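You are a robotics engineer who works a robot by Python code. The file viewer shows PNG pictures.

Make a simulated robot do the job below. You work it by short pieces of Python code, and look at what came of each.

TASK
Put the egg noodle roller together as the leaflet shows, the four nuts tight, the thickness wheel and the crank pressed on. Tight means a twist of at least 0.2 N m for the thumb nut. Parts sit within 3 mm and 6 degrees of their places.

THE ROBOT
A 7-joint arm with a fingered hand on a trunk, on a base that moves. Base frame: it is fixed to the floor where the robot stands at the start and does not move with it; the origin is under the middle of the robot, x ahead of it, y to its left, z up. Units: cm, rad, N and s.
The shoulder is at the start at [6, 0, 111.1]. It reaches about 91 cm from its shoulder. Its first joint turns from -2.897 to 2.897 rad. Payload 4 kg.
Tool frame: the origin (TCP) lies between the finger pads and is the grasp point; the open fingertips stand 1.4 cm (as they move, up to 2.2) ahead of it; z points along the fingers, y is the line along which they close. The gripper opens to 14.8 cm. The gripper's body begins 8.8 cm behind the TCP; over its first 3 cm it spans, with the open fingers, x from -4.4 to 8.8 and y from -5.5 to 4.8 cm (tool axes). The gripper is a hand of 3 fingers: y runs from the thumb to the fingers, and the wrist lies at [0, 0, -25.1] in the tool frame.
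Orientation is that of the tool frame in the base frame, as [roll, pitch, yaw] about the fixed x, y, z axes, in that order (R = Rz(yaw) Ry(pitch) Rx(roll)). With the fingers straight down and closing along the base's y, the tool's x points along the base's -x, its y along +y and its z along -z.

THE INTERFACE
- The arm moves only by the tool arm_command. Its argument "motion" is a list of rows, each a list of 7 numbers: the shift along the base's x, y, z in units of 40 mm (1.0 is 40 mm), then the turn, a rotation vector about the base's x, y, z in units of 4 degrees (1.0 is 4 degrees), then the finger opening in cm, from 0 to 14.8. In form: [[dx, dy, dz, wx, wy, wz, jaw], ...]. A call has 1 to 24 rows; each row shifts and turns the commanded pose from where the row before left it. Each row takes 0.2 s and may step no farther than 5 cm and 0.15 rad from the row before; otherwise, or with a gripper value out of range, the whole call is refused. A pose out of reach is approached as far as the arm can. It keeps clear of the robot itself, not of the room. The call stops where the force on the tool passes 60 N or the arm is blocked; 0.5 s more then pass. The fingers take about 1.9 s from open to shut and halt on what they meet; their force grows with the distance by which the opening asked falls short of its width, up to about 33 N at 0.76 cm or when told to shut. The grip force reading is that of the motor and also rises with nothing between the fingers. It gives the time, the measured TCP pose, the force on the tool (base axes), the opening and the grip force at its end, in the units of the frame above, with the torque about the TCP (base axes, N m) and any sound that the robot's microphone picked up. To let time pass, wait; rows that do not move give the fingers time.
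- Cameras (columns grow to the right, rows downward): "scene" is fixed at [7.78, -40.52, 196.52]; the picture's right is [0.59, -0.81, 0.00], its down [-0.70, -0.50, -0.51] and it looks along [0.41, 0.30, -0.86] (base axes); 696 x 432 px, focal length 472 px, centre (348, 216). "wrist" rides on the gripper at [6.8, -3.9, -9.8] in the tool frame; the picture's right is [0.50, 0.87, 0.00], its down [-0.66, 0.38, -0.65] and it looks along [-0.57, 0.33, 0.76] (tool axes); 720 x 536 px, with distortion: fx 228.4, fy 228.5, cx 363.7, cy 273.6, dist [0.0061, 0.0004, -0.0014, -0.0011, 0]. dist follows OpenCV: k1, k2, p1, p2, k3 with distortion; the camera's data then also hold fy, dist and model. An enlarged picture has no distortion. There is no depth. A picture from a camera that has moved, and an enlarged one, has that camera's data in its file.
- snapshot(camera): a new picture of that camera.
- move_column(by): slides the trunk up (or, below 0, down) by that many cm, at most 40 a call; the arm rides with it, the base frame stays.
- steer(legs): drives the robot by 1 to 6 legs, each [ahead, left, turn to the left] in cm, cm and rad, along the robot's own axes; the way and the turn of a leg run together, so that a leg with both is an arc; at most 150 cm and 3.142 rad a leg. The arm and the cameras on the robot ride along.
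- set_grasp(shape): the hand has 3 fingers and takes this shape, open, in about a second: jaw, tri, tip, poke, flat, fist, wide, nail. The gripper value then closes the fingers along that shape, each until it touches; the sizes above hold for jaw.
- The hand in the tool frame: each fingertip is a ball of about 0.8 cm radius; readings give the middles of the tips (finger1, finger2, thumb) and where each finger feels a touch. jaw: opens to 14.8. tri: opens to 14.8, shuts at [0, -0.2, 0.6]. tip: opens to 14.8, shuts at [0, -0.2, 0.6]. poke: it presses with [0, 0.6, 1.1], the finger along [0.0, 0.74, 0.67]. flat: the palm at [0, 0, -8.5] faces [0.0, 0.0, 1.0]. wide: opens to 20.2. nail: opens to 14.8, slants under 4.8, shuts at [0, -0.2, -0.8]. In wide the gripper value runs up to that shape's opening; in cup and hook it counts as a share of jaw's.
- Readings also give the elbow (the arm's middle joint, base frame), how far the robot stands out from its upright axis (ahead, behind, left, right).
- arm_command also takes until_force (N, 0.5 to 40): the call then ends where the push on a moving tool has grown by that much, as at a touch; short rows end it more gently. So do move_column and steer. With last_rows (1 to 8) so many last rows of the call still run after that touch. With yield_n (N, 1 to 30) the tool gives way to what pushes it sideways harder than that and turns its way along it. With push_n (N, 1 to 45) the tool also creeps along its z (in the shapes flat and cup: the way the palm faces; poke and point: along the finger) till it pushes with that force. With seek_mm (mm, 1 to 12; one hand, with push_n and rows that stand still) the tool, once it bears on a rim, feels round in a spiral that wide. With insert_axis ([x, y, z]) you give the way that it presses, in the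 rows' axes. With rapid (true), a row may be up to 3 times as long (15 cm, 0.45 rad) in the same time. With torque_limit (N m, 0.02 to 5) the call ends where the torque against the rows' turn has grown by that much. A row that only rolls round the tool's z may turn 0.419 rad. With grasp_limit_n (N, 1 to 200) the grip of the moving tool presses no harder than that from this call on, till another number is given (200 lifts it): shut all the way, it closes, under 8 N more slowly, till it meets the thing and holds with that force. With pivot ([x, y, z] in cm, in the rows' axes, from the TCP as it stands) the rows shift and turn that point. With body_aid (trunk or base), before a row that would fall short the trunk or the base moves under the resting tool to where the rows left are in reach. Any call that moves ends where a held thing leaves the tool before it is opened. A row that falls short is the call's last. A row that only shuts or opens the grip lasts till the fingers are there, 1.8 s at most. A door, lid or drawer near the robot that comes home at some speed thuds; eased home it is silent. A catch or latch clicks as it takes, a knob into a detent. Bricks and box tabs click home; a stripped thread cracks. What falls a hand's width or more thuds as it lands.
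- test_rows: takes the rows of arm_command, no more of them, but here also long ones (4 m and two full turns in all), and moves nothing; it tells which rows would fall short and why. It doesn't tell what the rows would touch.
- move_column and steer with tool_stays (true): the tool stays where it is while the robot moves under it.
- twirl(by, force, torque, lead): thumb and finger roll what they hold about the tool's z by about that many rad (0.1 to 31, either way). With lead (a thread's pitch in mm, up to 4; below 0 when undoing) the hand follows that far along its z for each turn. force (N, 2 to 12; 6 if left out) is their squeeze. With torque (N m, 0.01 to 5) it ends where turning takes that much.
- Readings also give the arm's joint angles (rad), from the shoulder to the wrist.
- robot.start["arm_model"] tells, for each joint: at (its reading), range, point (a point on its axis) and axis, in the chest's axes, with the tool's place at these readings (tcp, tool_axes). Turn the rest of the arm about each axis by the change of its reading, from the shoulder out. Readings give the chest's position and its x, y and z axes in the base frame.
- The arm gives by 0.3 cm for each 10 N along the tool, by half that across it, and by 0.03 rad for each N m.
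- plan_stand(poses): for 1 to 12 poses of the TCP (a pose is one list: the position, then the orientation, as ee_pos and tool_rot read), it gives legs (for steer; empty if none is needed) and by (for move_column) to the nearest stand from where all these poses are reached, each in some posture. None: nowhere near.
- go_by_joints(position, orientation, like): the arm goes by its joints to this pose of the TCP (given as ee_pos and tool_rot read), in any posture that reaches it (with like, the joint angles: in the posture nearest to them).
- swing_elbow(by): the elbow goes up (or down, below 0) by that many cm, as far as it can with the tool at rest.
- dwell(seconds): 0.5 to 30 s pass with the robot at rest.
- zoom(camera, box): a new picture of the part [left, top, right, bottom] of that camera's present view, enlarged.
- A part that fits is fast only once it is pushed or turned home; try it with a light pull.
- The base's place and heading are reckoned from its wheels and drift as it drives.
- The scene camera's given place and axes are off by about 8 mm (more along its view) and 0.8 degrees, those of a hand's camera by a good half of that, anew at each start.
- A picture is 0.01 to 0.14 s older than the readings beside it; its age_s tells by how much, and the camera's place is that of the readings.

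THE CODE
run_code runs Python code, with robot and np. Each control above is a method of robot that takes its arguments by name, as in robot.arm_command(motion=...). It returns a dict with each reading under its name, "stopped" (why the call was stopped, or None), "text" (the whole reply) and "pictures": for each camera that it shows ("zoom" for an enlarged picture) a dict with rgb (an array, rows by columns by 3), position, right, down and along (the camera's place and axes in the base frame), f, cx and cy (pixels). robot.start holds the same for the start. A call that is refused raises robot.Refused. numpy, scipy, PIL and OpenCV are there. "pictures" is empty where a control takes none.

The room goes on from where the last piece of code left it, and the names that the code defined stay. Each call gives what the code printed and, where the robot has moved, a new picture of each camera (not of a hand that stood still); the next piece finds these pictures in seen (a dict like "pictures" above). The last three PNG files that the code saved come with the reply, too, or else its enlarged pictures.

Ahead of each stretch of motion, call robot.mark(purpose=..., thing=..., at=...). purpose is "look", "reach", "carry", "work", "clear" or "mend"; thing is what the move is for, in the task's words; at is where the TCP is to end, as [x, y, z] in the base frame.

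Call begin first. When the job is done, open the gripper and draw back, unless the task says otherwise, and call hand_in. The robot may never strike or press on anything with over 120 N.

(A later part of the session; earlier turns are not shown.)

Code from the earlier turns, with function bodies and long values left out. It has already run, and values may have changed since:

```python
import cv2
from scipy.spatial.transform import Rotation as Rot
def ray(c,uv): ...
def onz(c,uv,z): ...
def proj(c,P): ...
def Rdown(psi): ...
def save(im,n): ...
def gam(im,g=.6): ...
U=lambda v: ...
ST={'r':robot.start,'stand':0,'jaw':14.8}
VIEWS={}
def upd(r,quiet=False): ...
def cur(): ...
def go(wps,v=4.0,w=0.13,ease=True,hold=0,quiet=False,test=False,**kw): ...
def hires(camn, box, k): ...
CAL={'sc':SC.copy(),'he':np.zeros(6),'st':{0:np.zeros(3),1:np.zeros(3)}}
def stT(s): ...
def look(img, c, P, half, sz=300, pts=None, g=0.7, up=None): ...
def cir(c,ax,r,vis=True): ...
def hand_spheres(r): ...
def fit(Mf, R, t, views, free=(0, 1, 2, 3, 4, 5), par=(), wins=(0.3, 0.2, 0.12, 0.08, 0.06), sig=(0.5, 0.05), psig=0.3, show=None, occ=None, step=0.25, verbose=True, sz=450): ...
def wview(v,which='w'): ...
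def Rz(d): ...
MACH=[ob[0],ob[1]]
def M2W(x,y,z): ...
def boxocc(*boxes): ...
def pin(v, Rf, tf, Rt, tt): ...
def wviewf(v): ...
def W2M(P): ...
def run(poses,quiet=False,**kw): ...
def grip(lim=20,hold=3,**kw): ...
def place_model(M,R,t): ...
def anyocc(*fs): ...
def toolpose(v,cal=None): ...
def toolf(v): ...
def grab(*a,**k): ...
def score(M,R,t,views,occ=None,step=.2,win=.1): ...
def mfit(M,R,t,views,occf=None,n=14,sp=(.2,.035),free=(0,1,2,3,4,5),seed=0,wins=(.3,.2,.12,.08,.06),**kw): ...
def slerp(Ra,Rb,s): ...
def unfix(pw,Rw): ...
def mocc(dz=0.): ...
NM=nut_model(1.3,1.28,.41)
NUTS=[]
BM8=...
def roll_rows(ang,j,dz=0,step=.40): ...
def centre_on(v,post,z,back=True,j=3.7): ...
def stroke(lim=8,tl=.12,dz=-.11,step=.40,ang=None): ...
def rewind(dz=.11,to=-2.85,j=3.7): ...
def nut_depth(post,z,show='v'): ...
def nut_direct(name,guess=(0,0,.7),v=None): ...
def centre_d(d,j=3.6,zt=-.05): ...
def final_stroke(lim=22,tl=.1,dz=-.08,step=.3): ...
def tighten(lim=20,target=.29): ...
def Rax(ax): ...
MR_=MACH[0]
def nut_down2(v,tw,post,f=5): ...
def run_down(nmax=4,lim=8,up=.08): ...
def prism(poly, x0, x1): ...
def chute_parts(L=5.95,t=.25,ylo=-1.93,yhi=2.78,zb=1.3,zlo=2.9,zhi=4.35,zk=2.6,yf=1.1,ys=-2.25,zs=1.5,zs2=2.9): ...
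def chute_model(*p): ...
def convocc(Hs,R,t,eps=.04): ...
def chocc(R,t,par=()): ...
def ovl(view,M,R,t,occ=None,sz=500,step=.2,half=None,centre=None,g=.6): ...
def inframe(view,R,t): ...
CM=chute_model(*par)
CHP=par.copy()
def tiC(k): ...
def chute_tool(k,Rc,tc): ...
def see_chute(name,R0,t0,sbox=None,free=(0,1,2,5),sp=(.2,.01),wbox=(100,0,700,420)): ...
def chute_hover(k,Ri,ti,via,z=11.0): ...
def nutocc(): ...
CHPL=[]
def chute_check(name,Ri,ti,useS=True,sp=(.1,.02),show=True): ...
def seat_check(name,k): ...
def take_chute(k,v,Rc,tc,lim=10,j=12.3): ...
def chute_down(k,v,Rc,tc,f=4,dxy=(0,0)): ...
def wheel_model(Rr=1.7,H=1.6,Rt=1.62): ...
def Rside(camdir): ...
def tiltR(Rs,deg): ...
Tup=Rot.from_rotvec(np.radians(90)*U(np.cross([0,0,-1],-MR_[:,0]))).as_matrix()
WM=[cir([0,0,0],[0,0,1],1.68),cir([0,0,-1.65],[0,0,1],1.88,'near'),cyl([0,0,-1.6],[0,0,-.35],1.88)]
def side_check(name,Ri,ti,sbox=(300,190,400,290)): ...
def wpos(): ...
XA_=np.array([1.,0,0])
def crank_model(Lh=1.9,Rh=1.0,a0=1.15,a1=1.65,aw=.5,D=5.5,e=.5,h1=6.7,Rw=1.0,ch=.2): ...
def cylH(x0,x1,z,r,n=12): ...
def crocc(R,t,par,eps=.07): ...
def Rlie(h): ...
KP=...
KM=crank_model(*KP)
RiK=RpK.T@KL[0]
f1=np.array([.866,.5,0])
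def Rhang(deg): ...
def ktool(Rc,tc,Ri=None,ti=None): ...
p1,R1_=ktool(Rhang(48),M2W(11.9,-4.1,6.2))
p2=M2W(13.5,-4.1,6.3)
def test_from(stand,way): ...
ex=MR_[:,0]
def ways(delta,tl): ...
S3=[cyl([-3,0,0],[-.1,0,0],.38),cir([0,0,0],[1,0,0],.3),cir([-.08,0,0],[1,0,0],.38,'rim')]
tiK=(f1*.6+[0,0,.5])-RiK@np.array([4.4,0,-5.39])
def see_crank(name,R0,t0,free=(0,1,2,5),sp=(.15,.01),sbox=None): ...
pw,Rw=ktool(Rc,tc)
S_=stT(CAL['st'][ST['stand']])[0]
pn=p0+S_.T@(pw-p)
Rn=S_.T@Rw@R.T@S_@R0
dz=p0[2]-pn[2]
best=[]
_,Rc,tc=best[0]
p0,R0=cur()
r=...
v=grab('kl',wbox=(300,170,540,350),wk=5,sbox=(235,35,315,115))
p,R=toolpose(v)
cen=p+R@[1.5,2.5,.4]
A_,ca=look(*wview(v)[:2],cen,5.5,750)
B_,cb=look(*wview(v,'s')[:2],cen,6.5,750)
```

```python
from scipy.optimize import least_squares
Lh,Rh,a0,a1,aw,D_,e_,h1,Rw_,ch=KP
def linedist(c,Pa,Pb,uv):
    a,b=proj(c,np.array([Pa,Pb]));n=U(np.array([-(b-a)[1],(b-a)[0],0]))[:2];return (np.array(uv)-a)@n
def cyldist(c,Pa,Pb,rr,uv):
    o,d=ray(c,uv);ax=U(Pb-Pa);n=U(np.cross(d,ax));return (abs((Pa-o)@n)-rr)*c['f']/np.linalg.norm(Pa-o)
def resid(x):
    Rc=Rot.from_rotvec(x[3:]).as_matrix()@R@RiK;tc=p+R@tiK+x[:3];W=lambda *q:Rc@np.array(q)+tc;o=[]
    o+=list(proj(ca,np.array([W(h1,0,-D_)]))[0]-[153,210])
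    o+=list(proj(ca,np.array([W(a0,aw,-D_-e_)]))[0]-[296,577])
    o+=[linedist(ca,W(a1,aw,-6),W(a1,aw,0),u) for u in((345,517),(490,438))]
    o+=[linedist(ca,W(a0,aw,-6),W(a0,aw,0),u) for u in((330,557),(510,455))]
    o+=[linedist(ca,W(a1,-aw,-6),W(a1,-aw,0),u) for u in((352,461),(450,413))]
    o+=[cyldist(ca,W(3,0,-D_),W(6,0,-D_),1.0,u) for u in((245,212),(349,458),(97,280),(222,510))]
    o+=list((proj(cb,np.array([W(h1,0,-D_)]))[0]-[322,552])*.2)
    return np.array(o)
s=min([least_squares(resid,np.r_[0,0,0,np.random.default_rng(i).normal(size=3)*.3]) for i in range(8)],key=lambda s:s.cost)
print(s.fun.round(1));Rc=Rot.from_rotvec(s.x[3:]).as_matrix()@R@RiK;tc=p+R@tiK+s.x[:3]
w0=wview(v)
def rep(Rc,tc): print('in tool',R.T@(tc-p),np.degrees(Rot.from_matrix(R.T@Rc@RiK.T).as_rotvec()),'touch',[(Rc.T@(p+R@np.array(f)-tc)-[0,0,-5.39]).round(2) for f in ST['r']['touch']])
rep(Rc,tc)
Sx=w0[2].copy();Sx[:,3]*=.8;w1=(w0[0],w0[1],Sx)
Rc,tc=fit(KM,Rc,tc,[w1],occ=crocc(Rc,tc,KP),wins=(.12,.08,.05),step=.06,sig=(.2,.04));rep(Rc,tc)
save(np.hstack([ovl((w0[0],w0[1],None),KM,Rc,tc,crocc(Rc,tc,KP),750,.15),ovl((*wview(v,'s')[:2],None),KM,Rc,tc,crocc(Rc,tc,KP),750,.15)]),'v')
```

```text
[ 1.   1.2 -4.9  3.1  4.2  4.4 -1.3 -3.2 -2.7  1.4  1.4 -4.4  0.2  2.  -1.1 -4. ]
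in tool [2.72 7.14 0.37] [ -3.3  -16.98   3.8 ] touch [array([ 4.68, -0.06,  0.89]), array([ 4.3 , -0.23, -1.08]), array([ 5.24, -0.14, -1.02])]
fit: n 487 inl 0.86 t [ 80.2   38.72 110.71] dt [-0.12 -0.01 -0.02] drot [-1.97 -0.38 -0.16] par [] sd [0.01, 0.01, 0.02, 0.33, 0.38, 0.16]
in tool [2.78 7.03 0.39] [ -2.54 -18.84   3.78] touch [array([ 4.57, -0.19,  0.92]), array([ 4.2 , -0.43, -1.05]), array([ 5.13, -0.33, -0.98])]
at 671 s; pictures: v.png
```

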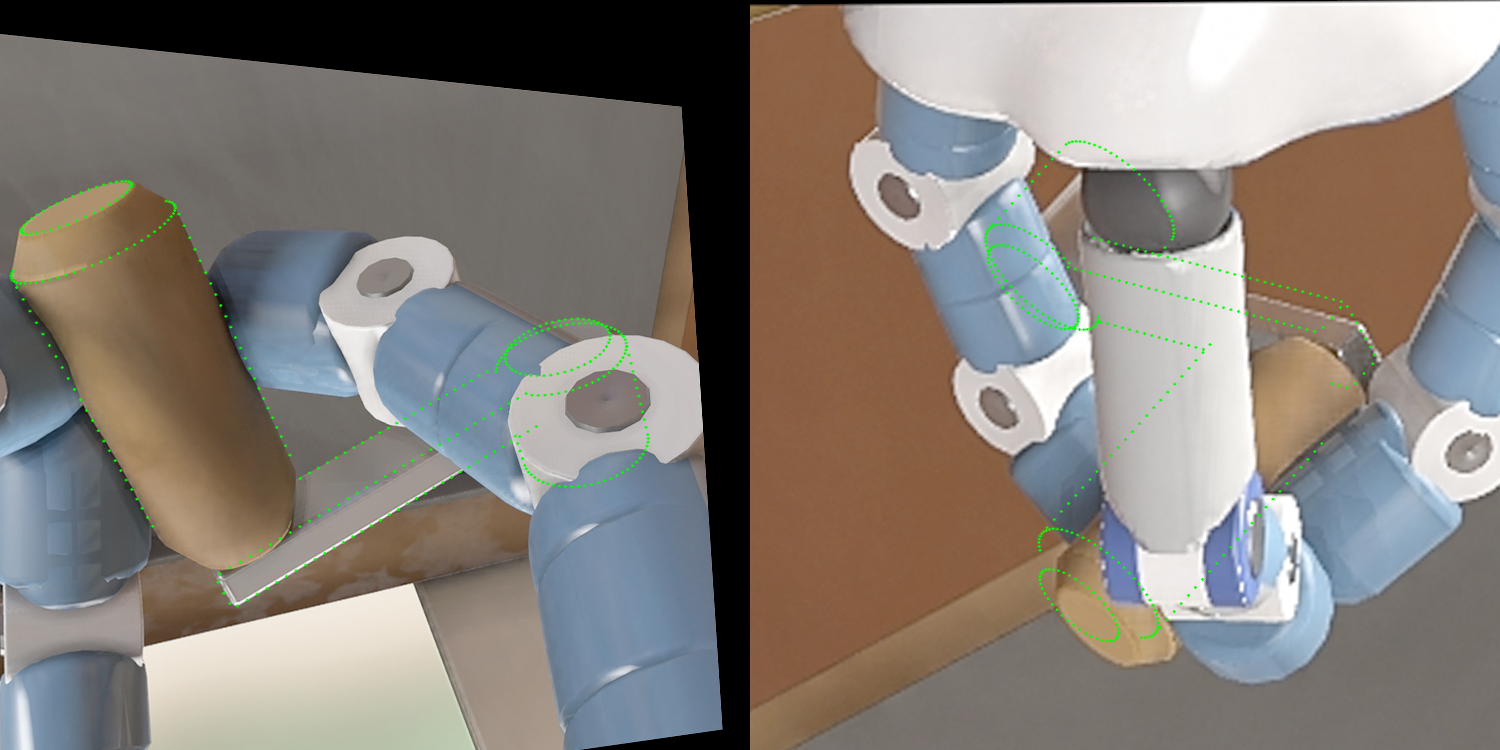

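```python
RiH,tiH=R.T@Rc,R.T@(tc-p)
def hand_all(tips):
    S=hand_spheres({'fingertips':tips})[:-1];S[:,3]-=.1
    ex_=[[0,0,-12,4.4],[0,0,-16,3.3],[0,0,-20,3.9],[0,0,-25,3.9]]+[[rr*.866,-rr*.5,z,1.5] for rr in(6,8.7) for z in(-10.2,-11.5)]
    return np.vstack([S,ex_])
def tips_at(w): rr=.7+.52*w;return [[rr*.866,rr*.5,.6],[-rr*.866,rr*.5,.6],[0,-rr,.6]]
OB={'side':([7.6,-7.7,0],[9.5,7.7,8.22]),'barF':([-9.5,5.5,8],[9.5,7.7,9.03]),'barN':([-9.5,-7.7,8],[9.5,-5.5,9.03]),'nutF':([7.2,5.3,9],[9.8,7.9,10.65]),'nutN':([7.2,-7.9,9],[9.8,-5.3,10.65]),'chF':([-6,4.2,9],[6,9.4,13.5]),'chN':([-6,-9.4,9],[6,-4.2,13.5]),'wheel':([10,-3.2,4.5],[11.7,.2,7.9]),'base':([-12.5,-8.5,-1.5],[12.5,8.5,0]),'table':([-90,-30,-9],[90,40,-1.35]),'cut':([9,1.1,5.8],[9.9,4.5,6.6]),'shaft':([9,-4.5,5.8],[13.3,-3.7,6.6])}
def clear(pw,Rw,tips,skip=()):
    S=hand_all(tips);P=np.array([W2M(q) for q in S[:,:3]@Rw.T+pw]);o={}
    for k,(lo,hi) in OB.items():
        if k in skip: continue
        d=np.linalg.norm(np.maximum(np.maximum(np.array(lo)-P,P-np.array(hi)),0),axis=1)-S[:,3];o[k]=round(float(d.min()),1)
    Pw=S[:,:3]@Rw.T+pw;nl=U(np.cross(np.array([75.1,-26.9,90.3])-[83.4,14.4,90.3],np.array([98.2,11.4,116.5])-[83.4,14.4,90.3]));nl*=np.sign(nl[2])
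    o['leaflet']=round(float(((Pw-[83.4,14.4,90.3])@nl-S[:,3]).min()),1)
    return dict(sorted(o.items(),key=lambda a:a[1])[:4])
tips_now=ST['r']['fingertips']
for d_ in (20,30,38,45):
    p1,R1_=ktool(Rhang(d_),M2W(11.95,-4.13,6.2),RiH,tiH)
    print(d_,W2M(p1),MR_.T@R1_[:,2],clear(p1,R1_,tips_now),clear(p1,R1_,tips_at(4.2)))
    R2_=tiltR(Rside(MR_@[0,-.866,.5]),12)
    way=[(np.array([68,0,113.]),Rdown(45)),(p1+ex*3+[0,0,9],slerp(Rdown(98),R1_,.6)),(p1+ex*3,R1_),(p1,R1_),(p1+ex*1-R1_[:,2]*3,R1_),(p2+ex*7+[2,0,2],slerp(R1_,R2_,.4)),(p2+ex*5+[1,0,1],slerp(R1_,R2_,.75)),(p2+ex*3,R2_),(p2-ex*.5,R2_)]
    for s in ((15,0,0),(12.6,-10,0)): print('   ',s,[x[:150] for x in test_from(s,way)])
```

```text
20 [16.24  1.62  3.78] [ 0.21 -0.56 -0.8 ] {'nutF': 0.4, 'barF': 1.7, 'side': 2.3, 'wheel': 3.2} {'side': -0.2, 'nutF': 0.1, 'barF': 0.2, 'cut': 0.4}
    (15, 0, 0) ['every row is in reach']
    (12.6, -10, 0) ['every row is in reach']
30 [16.24  1.11  2.82] [ 0.21 -0.69 -0.69] {'nutF': -0.2, 'barF': 0.6, 'side': 1.0, 'base': 1.6} {'side': -0.2, 'nutF': -0.2, 'barF': 0.6, 'base': 0.7}
    (15, 0, 0) ['every row is in reach']
    (12.6, -10, 0) ['every row is in reach']
38 [16.24  0.59  2.13] [ 0.21 -0.78 -0.59] {'nutF': 0.0, 'barF': 0.4, 'base': 0.4, 'side': 0.5} {'side': -0.2, 'nutF': 0.0, 'base': -0.0, 'barF': 0.4}
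    (15, 0, 0) ['every row is in reach']
    (12.6, -10, 0) ['every row is in reach']
45 [16.24  0.06  1.58] [ 0.21 -0.85 -0.49] {'base': -0.0, 'table': -0.0, 'nutF': 0.4, 'side': 0.5} {'base': -0.7, 'side': -0.2, 'table': 0.3, 'nutF': 0.4}
    (15, 0, 0) ['would fall short: row 8 (row 8: joint 6 at its end (1 is at the shoulder); short by 5.2 cm and 0.489 rad; another posture of the arm reaches the last ']
    (12.6, -10, 0) ['every row is in reach']
at 671 s; pictures: scene, wrist
```

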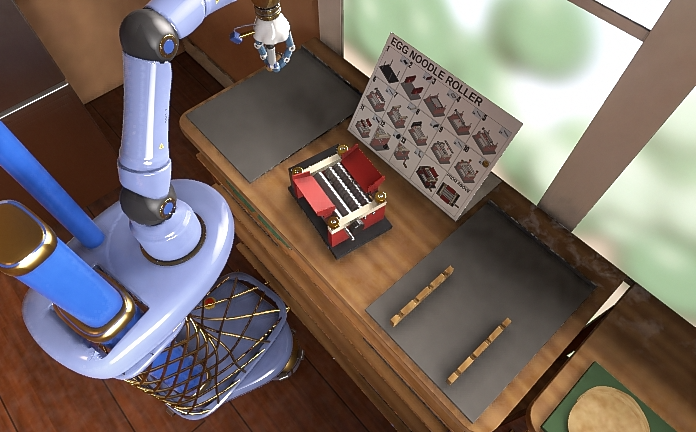

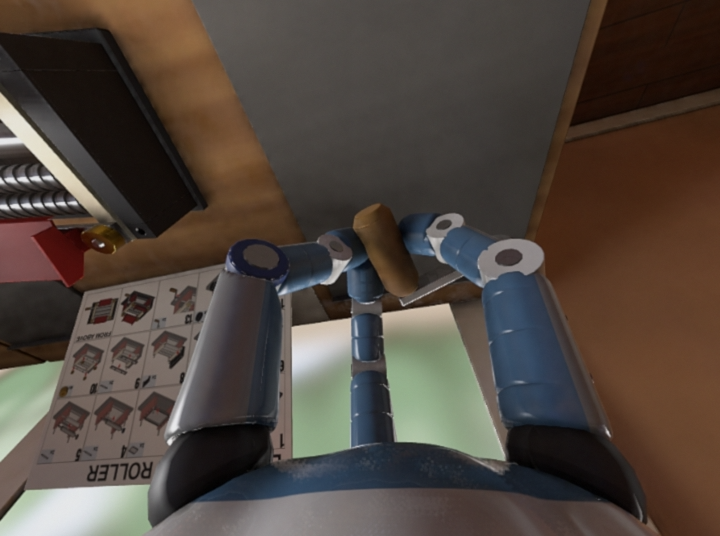

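```python
def lower_path(Rc0,tc0,Rt0,pt0,dd,lean,roll,n):
    # the crank turns by dd about its shaft; the hand keeps the grip point, leans outward and rolls back
    g=np.array([4.6,0,-5.39]);gt=Rt0.T@(tc0+Rc0@g-pt0);out=[]
    for s in np.linspace(0,1,n+1)[1:]:
        A=Rot.from_rotvec(-ex*np.radians(dd*s)).as_matrix();Rc=A@Rc0
        Rt=Rot.from_rotvec(ex*np.radians(roll*s)).as_matrix()@Rot.from_rotvec(-Rc[:,2]*np.radians(lean*min(1,s*1.6))).as_matrix()@A@Rt0
        out.append((tc0+Rc@g-Rt@gt,Rt))
    return out
for d0 in (-10,0,8):
    Rc0,tc0=Rhang(d0),M2W(11.95,-4.13,6.2);p1,R1_=ktool(Rc0,tc0,RiH,tiH)
    print(d0,(MR_.T@R1_[:,2]).round(2),clear(p1,R1_,tips_now))
d0=0;Rc0=Rhang(d0);p1,R1_=ktool(Rc0,tc0,RiH,tiH)
LP=lower_path(Rc0,tc0,R1_,p1,58,25,32,6)
for q in LP: print(W2M(q[0]).round(1),(MR_.T@q[1][:,2]).round(2),clear(*q,tips_now))
print('open',clear(*LP[-1],tips_at(4.2)))
pe,Re=LP[-1]
way=[(np.array([66,-5,112.]),Rdown(45)),(p1+ex*3+[0,0,7],slerp(Rdown(98),R1_,.6)),(p1+ex*3,R1_),(p1,R1_),LP[2],LP[-1],(pe+ex*1-Re[:,2]*3,Re),(p2+ex*7+[2,0,1],slerp(Re,R2_,.4)),(p2+ex*5+[1,0,1],slerp(Re,R2_,.75)),(p2+ex*3,R2_),(p2-ex*.5,R2_)]
for s in ((15,0,0),(12.6,-10,0)): print('   ',s,[x[:150] for x in test_from(s,way)])
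```

```text
-10 [ 0.21 -0.08 -0.97] {'nutF': 2.6, 'barF': 3.2, 'shaft': 3.3, 'side': 3.5}
0 [ 0.21 -0.25 -0.95] {'nutF': 2.4, 'barF': 2.9, 'side': 3.0, 'shaft': 3.3}
8 [ 0.21 -0.38 -0.9 ] {'nutF': 2.1, 'barF': 2.7, 'side': 2.8, 'wheel': 3.3}
[16.2  2.   5. ] [ 0.1  -0.32 -0.94] {'nutF': 2.9, 'shaft': 3.2, 'side': 3.3, 'barF': 3.3}
[16.2  1.8  4.1] [-0.02 -0.39 -0.92] {'shaft': 3.3, 'nutF': 3.5, 'side': 3.6, 'barF': 3.8}
[16.2  1.4  3.2] [-0.13 -0.46 -0.88] {'table': 3.1, 'shaft': 3.4, 'base': 3.5, 'wheel': 3.8}
[16.1  0.8  2.4] [-0.21 -0.52 -0.83] {'table': 2.2, 'base': 3.0, 'shaft': 3.4, 'wheel': 4.0}
[16.1  0.2  1.7] [-0.21 -0.58 -0.79] {'table': 1.5, 'base': 2.4, 'shaft': 3.3, 'wheel': 4.1}
[16.1 -0.6  1.1] [-0.21 -0.64 -0.74] {'table': 0.8, 'base': 1.9, 'shaft': 3.1, 'side': 4.2}
open {'table': -0.4, 'base': 0.1, 'side': 1.4, 'cut': 1.6}
    (15, 0, 0) ['every row is in reach']
    (12.6, -10, 0) ['every row is in reach']
at 671 s; pictures: scene, wrist
```

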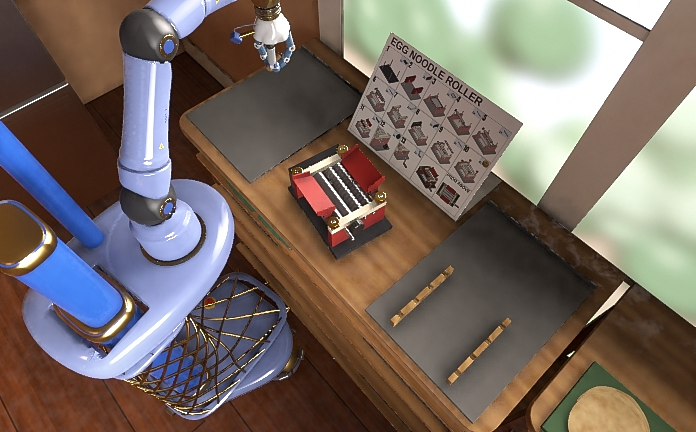

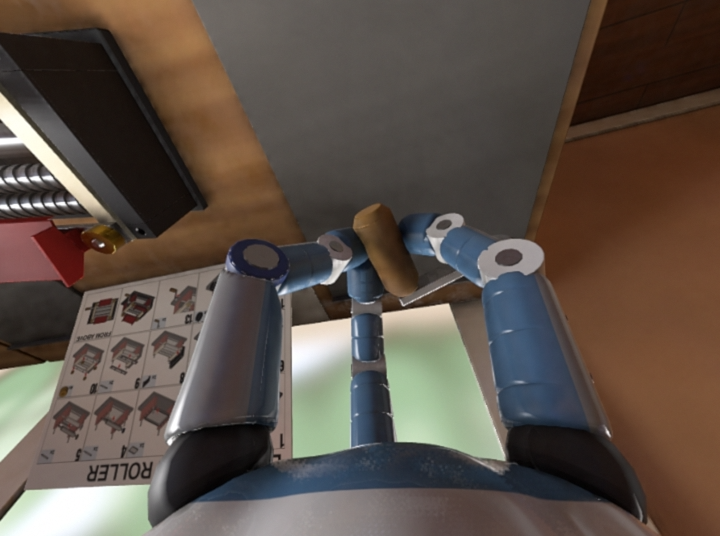

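```python
x0,y0,h0=ST['r']['robot x, y, heading'];d=Rz(-np.degrees(h0))@np.array([13.0-x0,-8-y0,0])
r=upd(robot.steer(legs=[[float(d[0]),float(d[1]),0.]]));print(r['robot x, y, heading'],r['fingertips'])
ST['stand']=6;CAL['st'][6]=CAL['st'][4].copy()
v=grab('s6',wbox=(40,0,700,440),wk=3,sbox=(300,90,420,250))
oc=anyocc(mocc(),nutocc(),boxocc((MR_,M2W(10.8,-1.5,6.2),[-.9,-2,-2],[.9,2,2])),*[chocc(*q,CHP) for q in CHPL])
BMC=BM8+place_model(CM,MR_.T@CHPL[0][0],W2M(CHPL[0][1]))+place_model(CM,MR_.T@CHPL[1][0],W2M(CHPL[1][1]))
Rf,tf=mfit(BMC,*MACH,[wview(v)],occf=lambda R,t:None,n=6,sp=(.3,.005),step=.2,free=(0,1,2,5),wins=(.8,.5,.3,.2,.12,.08))
print(tf-MACH[1],np.degrees(Rot.from_matrix(Rf@MR_.T).as_rotvec())); pin(v,Rf,tf,*MACH)
save(ovl(wviewf(v),BMC,*MACH,oc,800,.3),'v')
```

```text
t=674.2 p [67.57, -1.58, 111.07] psi 35.1 tilt 0.4 F [0.1, 0.3, -0.3] T [-0.01, -0.03, 0.0] w 2.26 g 18.5 
    touch: [[1.59, 0.79, 0.4], [-0.16, 0.1, 0.04], [0.29, -0.79, 0.22]]
[13.25, -7.92, 0.016] [[2.04, 0.96, 0.65], [-0.64, -0.08, -0.08], [-0.09, -1.12, 0.17]]
scores [545, 544, 542, 540, 539, 407] spread of best 3 [0. 0. 0.]
[0.03 0.15 0.2 ] [0.   0.   0.46]
at 674 s; pictures: scene, wrist, v.png
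```

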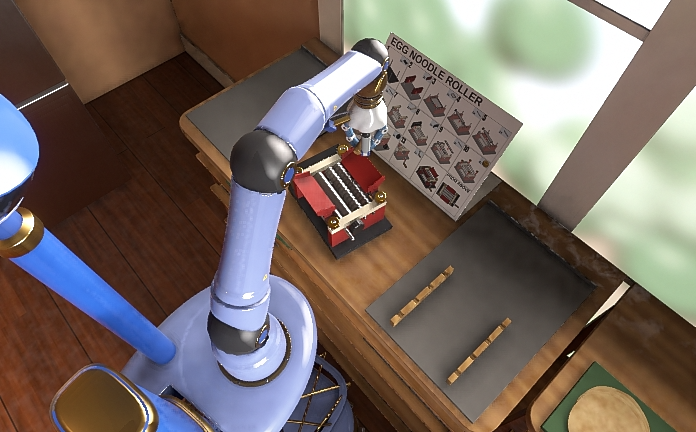

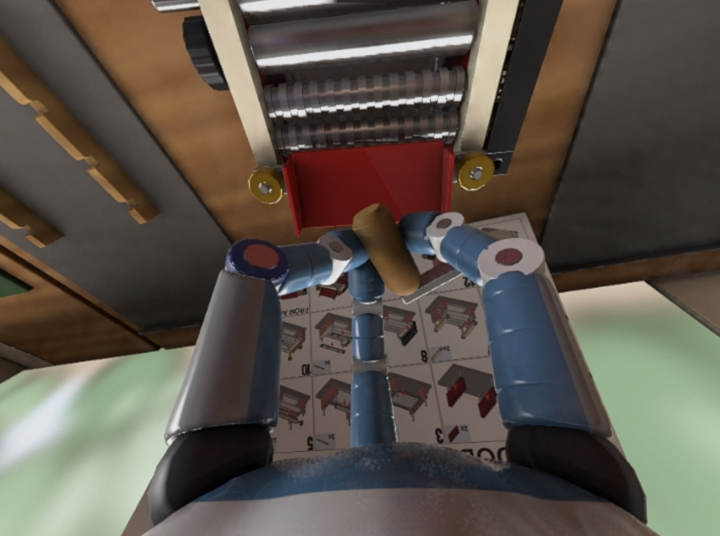

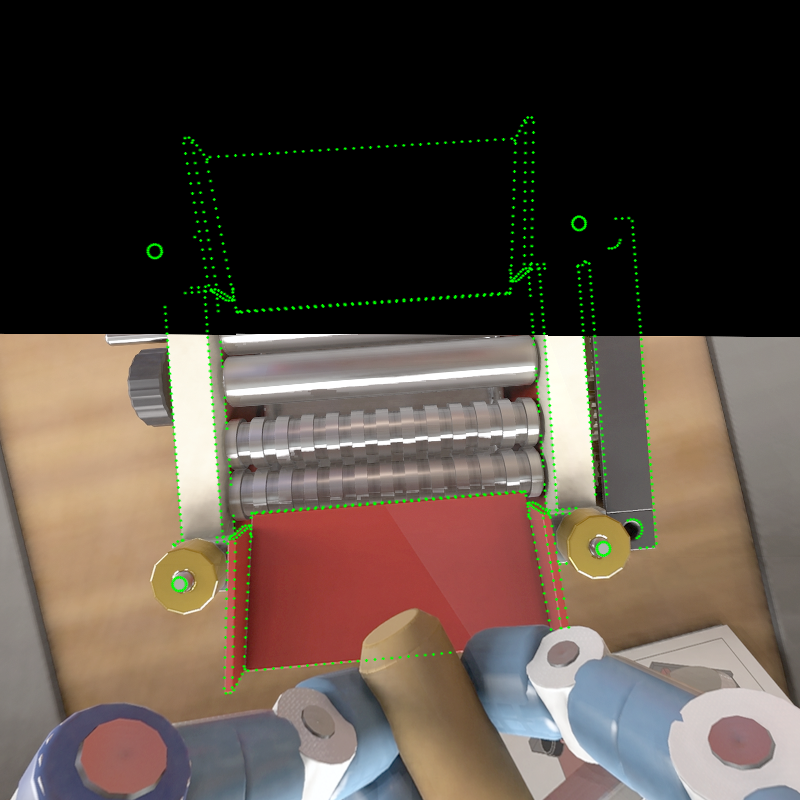

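```python
FIX=v['fix']
def crank_in_hand(v,Ri,ti,useS=False,sp=(.08,.025),n=8):
    im,c=hires('wrist',(320,170,540,340),6);v2=dict(v,wi=im,wc=c);w0=wviewf(v2);Sx=w0[2].copy();Sx[:,3]*=.8;V_=[(w0[0],w0[1],Sx)]
    if useS: V_.append(wview(v,'s'))
    p,R=toolf(v)
    Rc,tc=mfit(KM,R@Ri,p+R@ti,V_,occf=lambda R,t:crocc(R,t,KP),n=n,sp=sp,wins=(.25,.15,.1,.06,.04),step=.07,sig=(.3,.06))
    print('in tool',R.T@(tc-p),np.degrees(Rot.from_matrix(R.T@Rc@RiK.T).as_rotvec()),'touch',[(Rc.T@(p+R@np.array(f)-tc)-[0,0,-5.39]).round(2) for f in ST['r']['touch'] if f is not None and len(f)==3])
    return Rc,tc,V_
Rc,tc,V_=crank_in_hand(v,RiH,tiH);p,R=toolf(v);RiH,tiH=R.T@Rc,R.T@(tc-p)
save(ovl(V_[0],KM,Rc,tc,crocc(Rc,tc,KP),600,.15),'v2')
p1,R1_=ktool(Rhang(8),M2W(15.2,-4.13,6.2),RiH,tiH);pb,Rb=unfix(p1,R1_);p0,R0=cur()
print(clear(p1-ex*3.25,R1_,ST['r']['fingertips']))
S_=stT(CAL['st'][6])[0];MB=S_.T@FIX[0].T@MR_
robot.mark(purpose='carry',thing='crank',at=(pb-MB[:,0]*3.25).tolist())
wps=[(np.array([60,-16,110.]),slerp(R0,Rb,.5)),(pb+MB[:,0]*2+[0,0,5.5],slerp(R0,Rb,.92)),(pb,Rb)]
go(wps,test=True)
r=go(wps,v=3.2,w=.11);print(r['fingertips'])
v=grab('kp',wbox=(40,0,700,440),wk=3,sbox=(320,205,400,285))
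oc=anyocc(mocc(),nutocc(),boxocc((MR_,M2W(10.8,-1.5,6.2),[-.9,-2,-2],[.9,2,2])),*[chocc(*q,CHP) for q in CHPL])
p,R=toolpose(v);oc2=anyocc(oc,crocc(R@RiH,p+R@tiH,KP,-.3))
Rf,tf=fit(BMC,FIX[0].T@MR_,FIX[0].T@(MACH[1]-FIX[1]),[wview(v)],step=.15,occ=oc2,free=(0,1,2,3,4,5),sig=(.5,.006),wins=(.6,.4,.3,.2,.12,.08,.06));pin(v,Rf,tf,*MACH)
Rc,tc,V_=crank_in_hand(v,RiH,tiH,useS=True)
print('bore',W2M(tc),'axis',MR_.T@Rc[:,0],'arm',MR_.T@-Rc[:,2])
save(np.hstack([ovl(w,KM,Rc,tc,crocc(Rc,tc,KP),700,.15,6.5) for w in V_]),'v')
```

```text
scores [83, 83, 82, 81, 81, 80, 80, 43] spread of best 3 [0.01 0.01 0.03]
in tool [2.98 6.97 0.53] [ -1.56 -18.01   2.01] touch [array([ 4.5 , -0.17,  0.94]), array([ 4.14, -0.36, -0.93]), array([ 5.16, -0.37, -1.  ])]
{'nutF': 2.3, 'barF': 2.8, 'side': 2.9, 'shaft': 3.5}
12 every row is in reach
fingertips at the last pose, as now bent (base frame): [[53.2, -17.6, 97.2], [56.1, -18.0, 96.7], [55.6, -19.2, 96.6]]
t=677.4 p [55.58, -18.12, 96.94] psi 101.8 tilt 24.9 F [-0.2, -0.2, 0.7] T [-0.01, -0.04, 0.02] w 2.31 g 18.0 
    touch: [[1.6, 0.78, 0.39], [-0.1, 0.09, -0.02], [0.36, -0.87, 0.19]]
    joints allow a turn about the tool's z of: [5.934, -1.92]
[[1.99, 1.13, 0.6], [-0.64, -0.08, -0.08], [0.0, -1.1, 0.1]]
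fit: n 166 inl 0.93 t [60.17  0.26 91.83] dt [ 0.16 -0.    0.02] drot [ 0.42 -0.86 -0.98] par [] sd [0.11, 0.06, 0.06, 0.29, 0.4, 0.67]
scores [144, 143, 143, 143, 142, 142, 141, 117] spread of best 3 [0.01 0.01 0.  ]
in tool [2.95 6.97 0.55] [ -0.48 -18.06   2.22] touch [array([ 4.52, -0.25,  0.96]), array([ 4.18, -0.39, -0.89]), array([ 5.26, -0.44, -0.97])]
bore [15.33 -3.97  6.47] axis [1.   0.02 0.03] arm [-0.01  0.99 -0.14]
at 677 s; pictures: scene, wrist, v2.png, v.png
```

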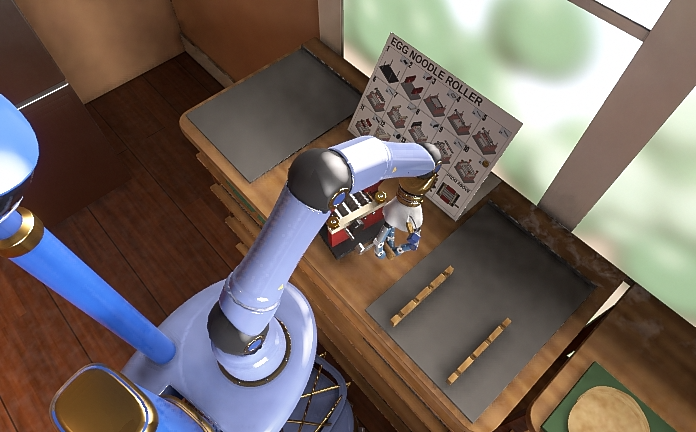

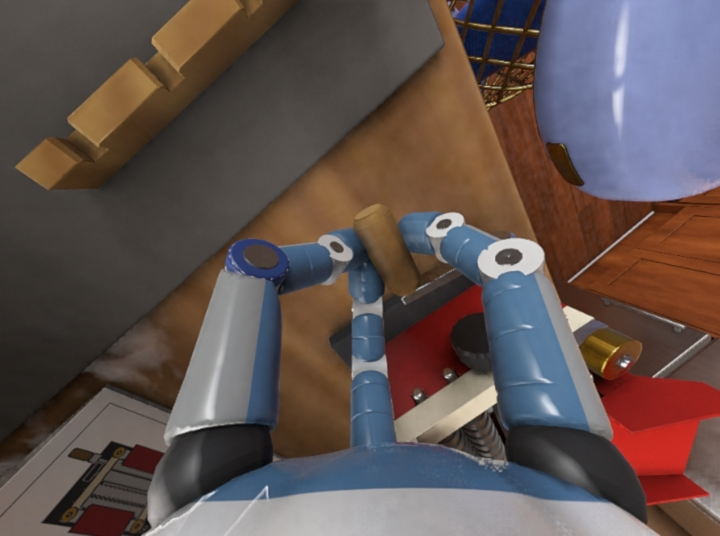

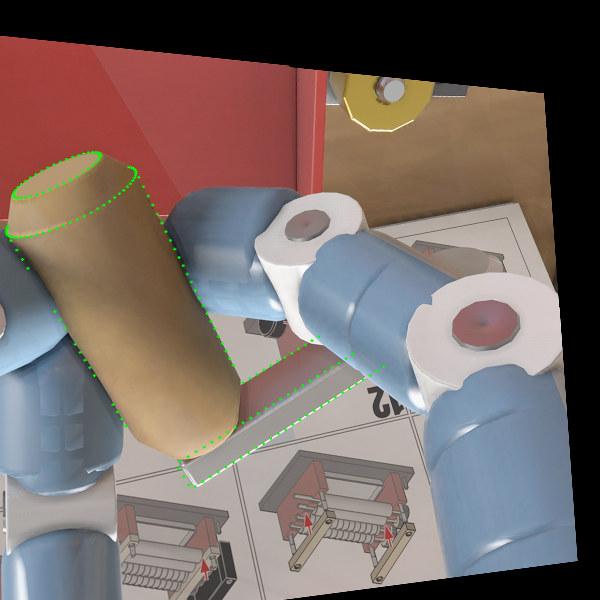

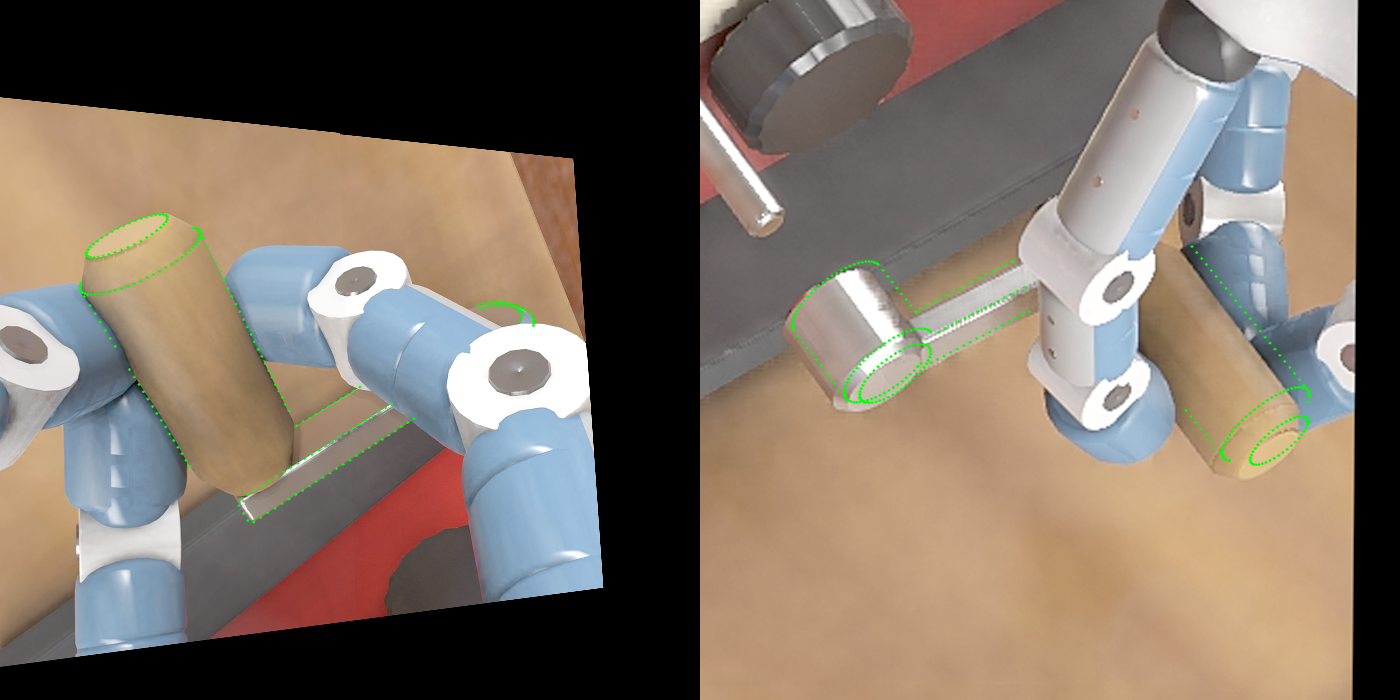

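```python
im,c=hires('wrist',(320,260,720,520),4);v3=dict(v,wi=im,wc=c)
BMX=BMC+place_model(WM[:1]+WM[2:],MR_.T@Tup,np.array([11.69,-1.52,6.25]))+[cir([9.85,1.5,6.2],[1,0,0],.3),cir([9.85,4.1,6.2],[1,0,0],.3)]
for t_ in NUTS: BMX+=place_model([NM[0],NM[3]],np.eye(3),W2M(t_))
w=wview(v3);ocs=anyocc(mocc(),boxocc(*[(np.eye(3),t_,[-.85,-.85,-1.3],[.85,.85,-.1]) for t_ in NUTS]),boxocc((MR_,M2W(10.8,-1.5,6.2),[-.75,-1.3,-1.3],[.75,1.3,1.3])),*[chocc(*q,CHP) for q in CHPL],crocc(Rc,tc,KP,-.2))
Rg,tg=FIX[0].T@MR_,FIX[0].T@(MACH[1]-FIX[1])
res_=[]
for fr,sg in (((0,1,2),.003),((0,1,2,3,4,5),.004),((0,1,2,3,4,5),.01)):
    Rf,tf=fit(BMX,Rg,tg,[w],step=.1,occ=ocs,free=fr,sig=(.5,sg),wins=(.4,.3,.2,.12,.08,.06,.04));pin(v,Rf,tf,*MACH);res_.append(v['fix'])
    p,R=toolf(v);print('bore by the hand camera',W2M(p+R@np.array([2.96,6.97,.54])))
v['fix']=v3['fix']=res_[1]
save(ovl(wviewf(v3),BMX,*MACH,ocs,900,.2,11,M2W(8,-2,7)),'v')
p,R=toolf(v);Rc,tc,V_=crank_in_hand(v,RiH,tiH)
ws=wview(v,'s');rayd=U(tc-ws[1]['position'])
Rs_,ts_=mfit(KM,Rc,tc,[ws],occf=lambda R,t:crocc(R,t,KP),n=8,sp=(.12,.0),free=(0,1),wins=(.25,.15,.1,.06,.04),step=.07,sig=(.4,.06))
print('hand cam',W2M(tc),'scene at that height',W2M(ts_),'ray',MR_.T@rayd,'axis',MR_.T@Rc[:,0])
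_,ts=fit(S3,MR_,M2W(13.27,-4.13,6.22),[ws],free=(0,1),step=.05,sig=(.1,.01),wins=(.15,.1,.05));print('shaft end in scene',W2M(ts))
save(ovl(ws,KM,Rs_,ts_,crocc(Rs_,ts_,KP),700,.15,6.5),'v2')
```

```text
fit: n 381 inl 0.77 t [60.04  0.27 91.72] dt [ 0.02  0.   -0.09] drot [0. 0. 0.] par [] sd [0.01, 0.02, 0.01]
bore by the hand camera [15.3  -4.18  6.36]
fit: n 442 inl 0.94 t [59.99  0.29 91.67] dt [-0.02  0.02 -0.14] drot [-0.16  0.41  0.2 ] par [] sd [0.01, 0.02, 0.01, 0.03, 0.08, 0.07]
bore by the hand camera [15.32 -4.22  6.3 ]
fit: n 449 inl 0.95 t [59.99  0.29 91.67] dt [-0.02  0.02 -0.14] drot [-0.16  0.4   0.2 ] par [] sd [0.02, 0.02, 0.01, 0.04, 0.08, 0.07]
bore by the hand camera [15.32 -4.22  6.3 ]
scores [95, 95, 95, 94, 94, 94, 94, 92] spread of best 3 [0. 0. 0.]
in tool [2.95 6.98 0.54] [ -0.77 -18.01   2.22] touch [array([ 4.53, -0.23,  0.95]), array([ 4.19, -0.36, -0.9 ]), array([ 5.27, -0.41, -0.98])]
scores [170, 169, 169, 169, 169, 169, 168, 168] spread of best 3 [0. 0. 0.]
hand cam [15.3  -4.22  6.3 ] scene at that height [15.3  -4.13  6.3 ] ray [-0.37  0.27 -0.89] axis [ 1.   -0.    0.01]
fit: n 230 inl 0.99 t [ 51.3  -10.77  97.83] dt [-0.02 -0.03  0.  ] drot [0. 0. 0.] par [] sd [0.01, 0.02]
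shaft end in scene [13.3  -4.14  6.22]
at 677 s; pictures: v.png, v2.png
```

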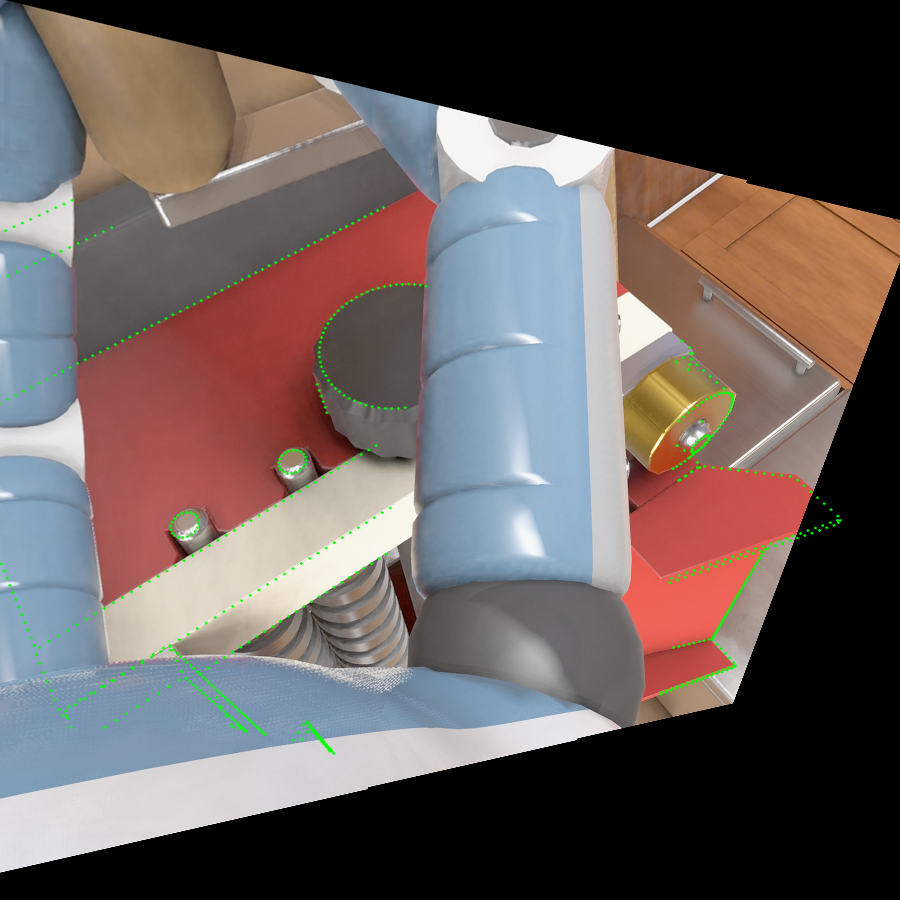

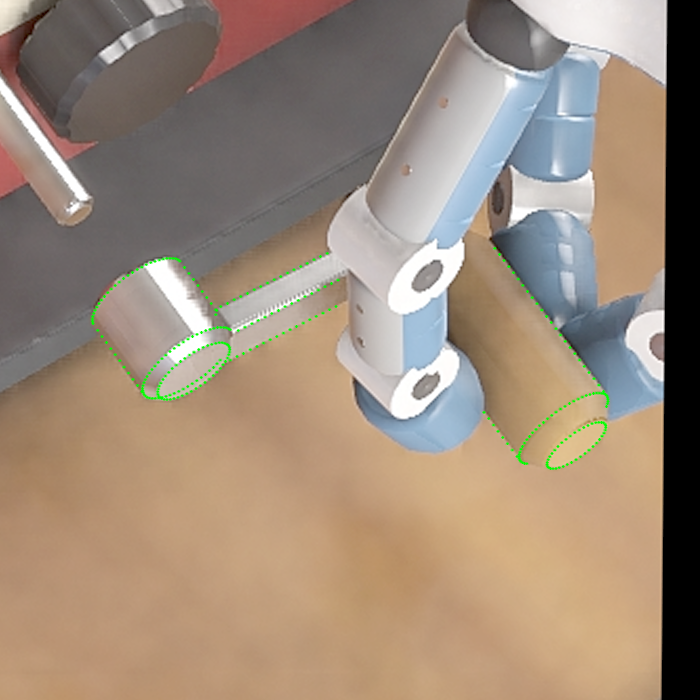

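```python
FIX=v['fix'];MB=S_.T@FIX[0].T@MR_;p,R=toolf(v);RiH,tiH=R.T@Rs_,R.T@(ts_-p)
p0,R0=cur();PK0=p0.copy();robot.mark(purpose='work',thing='crank',at=(p0-MB[:,0]*3.25).tolist())
off=MB@np.array([0,0,-.07])
r=run([(p0+off*min(1,d/1.)-MB[:,0]*d,R0,0) for d in [.45,1.0,1.45,1.75,1.95,2.1,2.25,2.4,2.55]],until_force=2.8)
def kcheck(name):
    v=grab(name,wbox=(320,260,720,520),wk=4,sbox=(320,205,400,285));w=wview(v)
    Rg,tg=FIX[0].T@MR_,FIX[0].T@(MACH[1]-FIX[1])
    Rf,tf=fit(BMX,Rg,tg,[w],step=.1,occ=ocs,free=(0,1,2,3,4,5),sig=(.5,.004),wins=(.3,.2,.12,.08,.06,.04));pin(v,Rf,tf,*MACH)
    Rc,tc,V_=crank_in_hand(v,RiH,tiH,useS=True)
    print('bore',W2M(tc),'axis',MR_.T@Rc[:,0],'arm',MR_.T@-Rc[:,2],'hand moved',MB.T@(cur()[0]-PK0),'F',MB.T@np.array(ST['r']['force']))
    save(np.hstack([ovl(w,KM,Rc,tc,crocc(Rc,tc,KP),700,.2,6.5) for w in V_]),'v');return v,Rc,tc
v,Rc,tc=kcheck('kq')
```

```text
t=679.4 p [56.18, -16.18, 96.76] psi 101.8 tilt 25.0 F [-0.6, -0.9, 1.7] T [-0.02, -0.03, 0.07] w 0.69 g 0.1 STOP: stopped in row 8: the held thing left the tool; the commanded pose is now the measured one
    joints allow a turn about the tool's z of: [5.934, -1.92]
fit: n 605 inl 0.91 t [59.95  0.28 91.64] dt [-0.05 -0.01 -0.04] drot [-0.06 -0.2   0.15] par [] sd [0.01, 0.01, 0.01, 0.03, 0.06, 0.06]
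scores [63, 56, 54, 50, 47, 42, 41, 32] spread of best 3 [0.49 0.27 0.81]
Traceback (most recent call last):
  File "code198", line 12, in <module>
    v,Rc,tc=kcheck('kq')
            ~~~~~~^^^^^^
  File "code198", line 9, in kcheck
    Rc,tc,V_=crank_in_hand(v,RiH,tiH,useS=True)
             ~~~~~~~~~~~~~^^^^^^^^^^^^^^^^^^^^^
  File "code196", line 7, in crank_in_hand
    print('in tool',R.T@(tc-p),np.degrees(Rot.from_matrix(R.T@Rc@RiK.T).as_rotvec()),'touch',[(Rc.T@(p+R@np.array(f)-tc)-[0,0,-5.39]).round(2) for f in ST['r']['touch'] if f is not None and len(f)==3])
                                                                                                                                                        ~~~~~~~^^^^^^^^^
KeyError: 'touch'
at 680 s; pictures: scene, wrist, v.png
```

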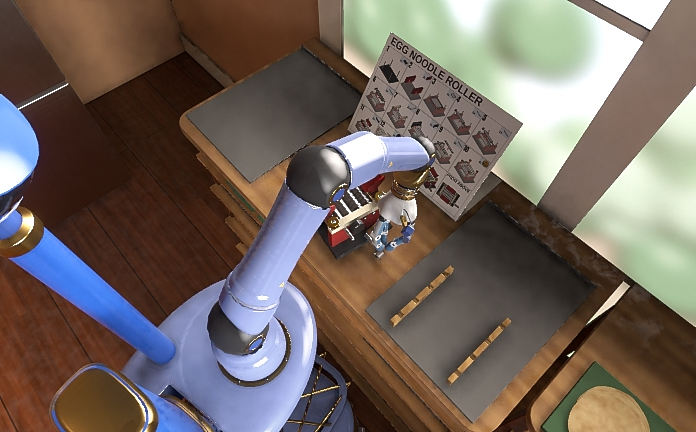

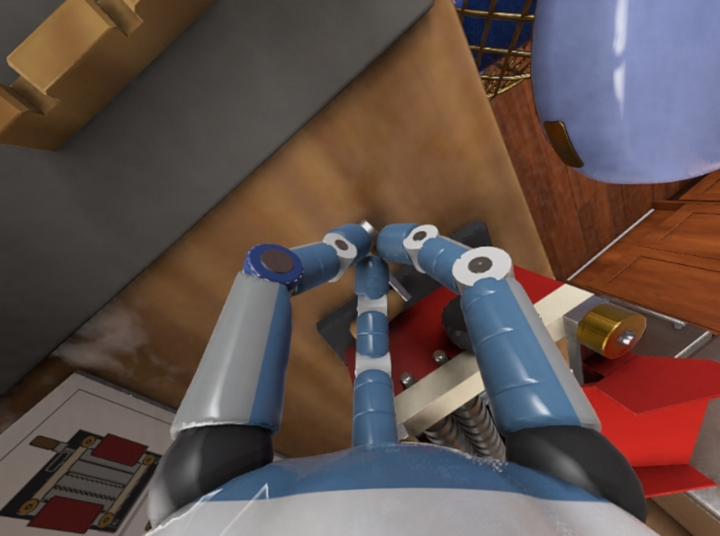

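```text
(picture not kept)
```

```python
v=grab('kf',wbox=(280,170,540,400),wk=5,sbox=(335,210,415,290))
save(np.hstack([gam(cv2.resize(v['wi'],(848,750))),gam(cv2.resize(v['si'],(750,750),interpolation=cv2.INTER_CUBIC))]),'v')
print(ST['r']['text'])
```

```text
clock: 679.4
ee_pos: [56.18, -16.18, 96.76]
tool_rot: [3.084, -0.432, -2.911]
force: [-0.6, -0.9, 1.7]
ft_torque: [-0.02, -0.03, 0.07]
gripper_width: 0.69
gripper_force: 0.1
shape: tip
fingertips: [[0.97, 0.66, 0.6], [-1.06, 0.65, 0.67], [0.0, -1.17, 0.54]]
joint angles: [0.208, 0.565, 0.047, 1.716, -0.129, 1.29, -1.869]
elbow: [40.05, -11.67, 137.81]
joints allow a turn about the tool's z of: [5.934, -1.92]
trunk travel left (down, up): [-54.8, 4.2]
robot x, y, heading: [13.26, -7.88, 0.016]
stands out: [58.6, 34.1, 32.2, 29.3]
chest position: [13.21, -7.94, 111.35]
chest axes: [[0.9998, 0.018, 0.0], [-0.018, 0.9998, 0.0], [0.0, 0.0, 1.0]]
stopped in row 8: the held thing left the tool; the commanded pose is now the measured one
at 680 s; pictures: v.png
```

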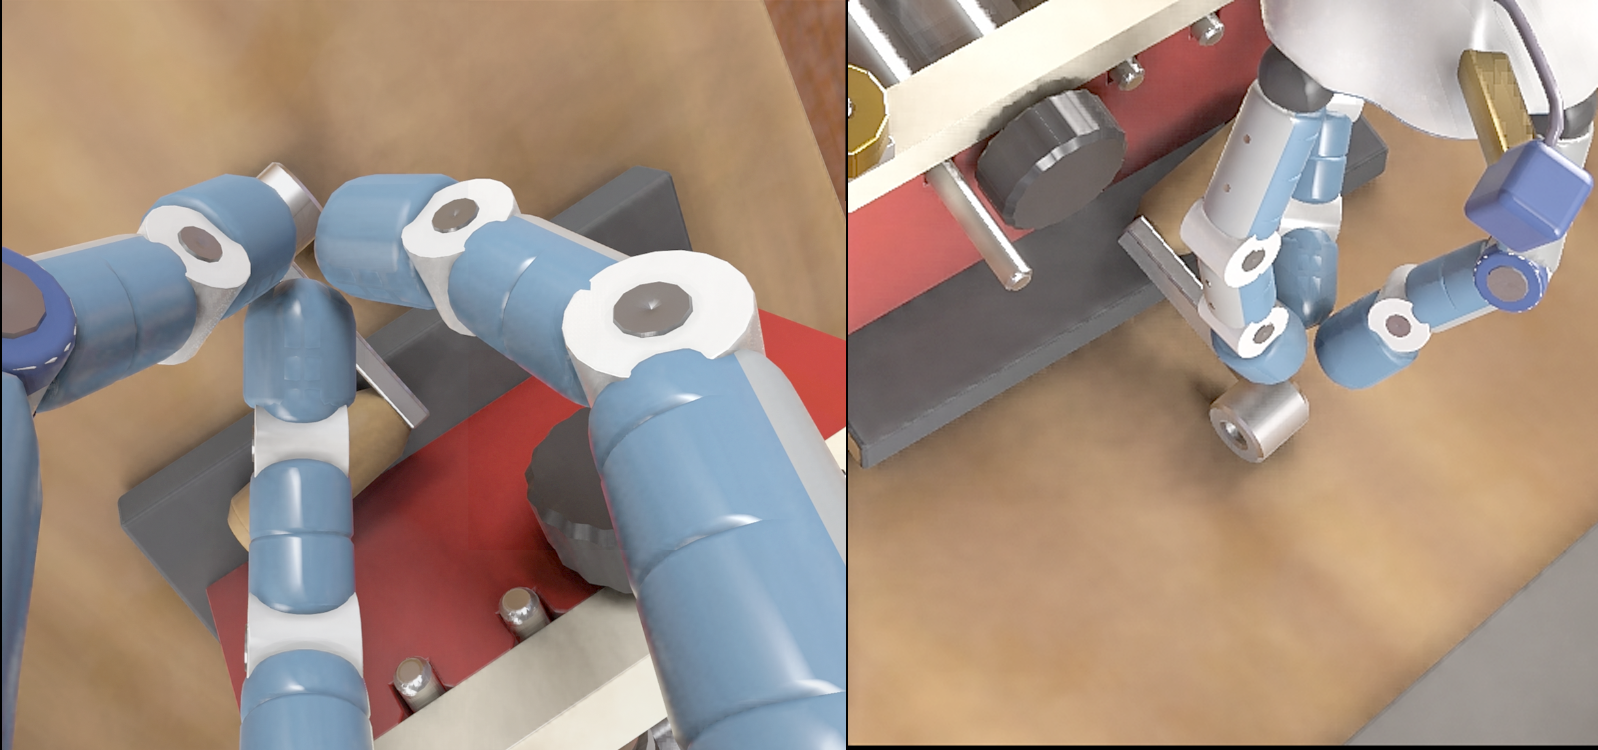

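```python
vq=VIEWS['kq'];v['fix']=vq['fix']
w1=wviewf(v);Sx=w1[2].copy();Sx[:,3]*=.85;w1=(w1[0],w1[1],Sx);ws=wview(v,'s')
p,R=toolf(v);S2_=hand_spheres(v['r']);S2_[:,:3]=S2_[:,:3]@R.T+p;S2_[:,3]*=.85;ws=(ws[0],ws[1],S2_)
k_=v['si'].shape[1]/750
bo=onz(ws[1],np.array([1237-848,432])*k_,91.61-.4);ae=onz(ws[1],np.array([1131-848,228])*k_,91.61+1.6)
print(W2M(bo),W2M(ae))
zc=U(W2M(bo)+[0,1.5,0]-(W2M(ae)-[0,0,.5]));xc=U(np.cross([0,0,1],zc));Rg=MR_@np.c_[xc,np.cross(zc,xc),zc]
Rc,tc=mfit(KM+[cir([0,0,0],-XA_,.52)],Rg,bo,[w1,ws],occf=lambda R,t:crocc(R,t,KP),n=20,sp=(.15,.05),wins=(.35,.2,.12,.08,.05),step=.07,sig=(.4,.08))
print('bore',W2M(tc),'x',MR_.T@Rc[:,0],'arm',MR_.T@-Rc[:,2],'handle',W2M(tc+Rc@[2.5,0,-5.39]),W2M(tc+Rc@[6.3,0,-5.39]))
KF=(Rc,tc)
save(np.hstack([ovl(w,KM,Rc,tc,crocc(Rc,tc,KP),700,.15,6.5) for w in (w1,ws)]),'v')
```

```text
[17.22  0.27 -0.4 ] [11.47  0.64  1.6 ]
scores [156, 156, 155, 155, 155, 154, 154, 154] spread of best 3 [0.01 0.02 0.02]
bore [17.18  0.25 -0.48] x [-0.19  0.98 -0.02] arm [-0.93 -0.18  0.32] handle [11.67  1.74  1.19] [10.94  5.47  1.11]
at 680 s; pictures: v.png
```

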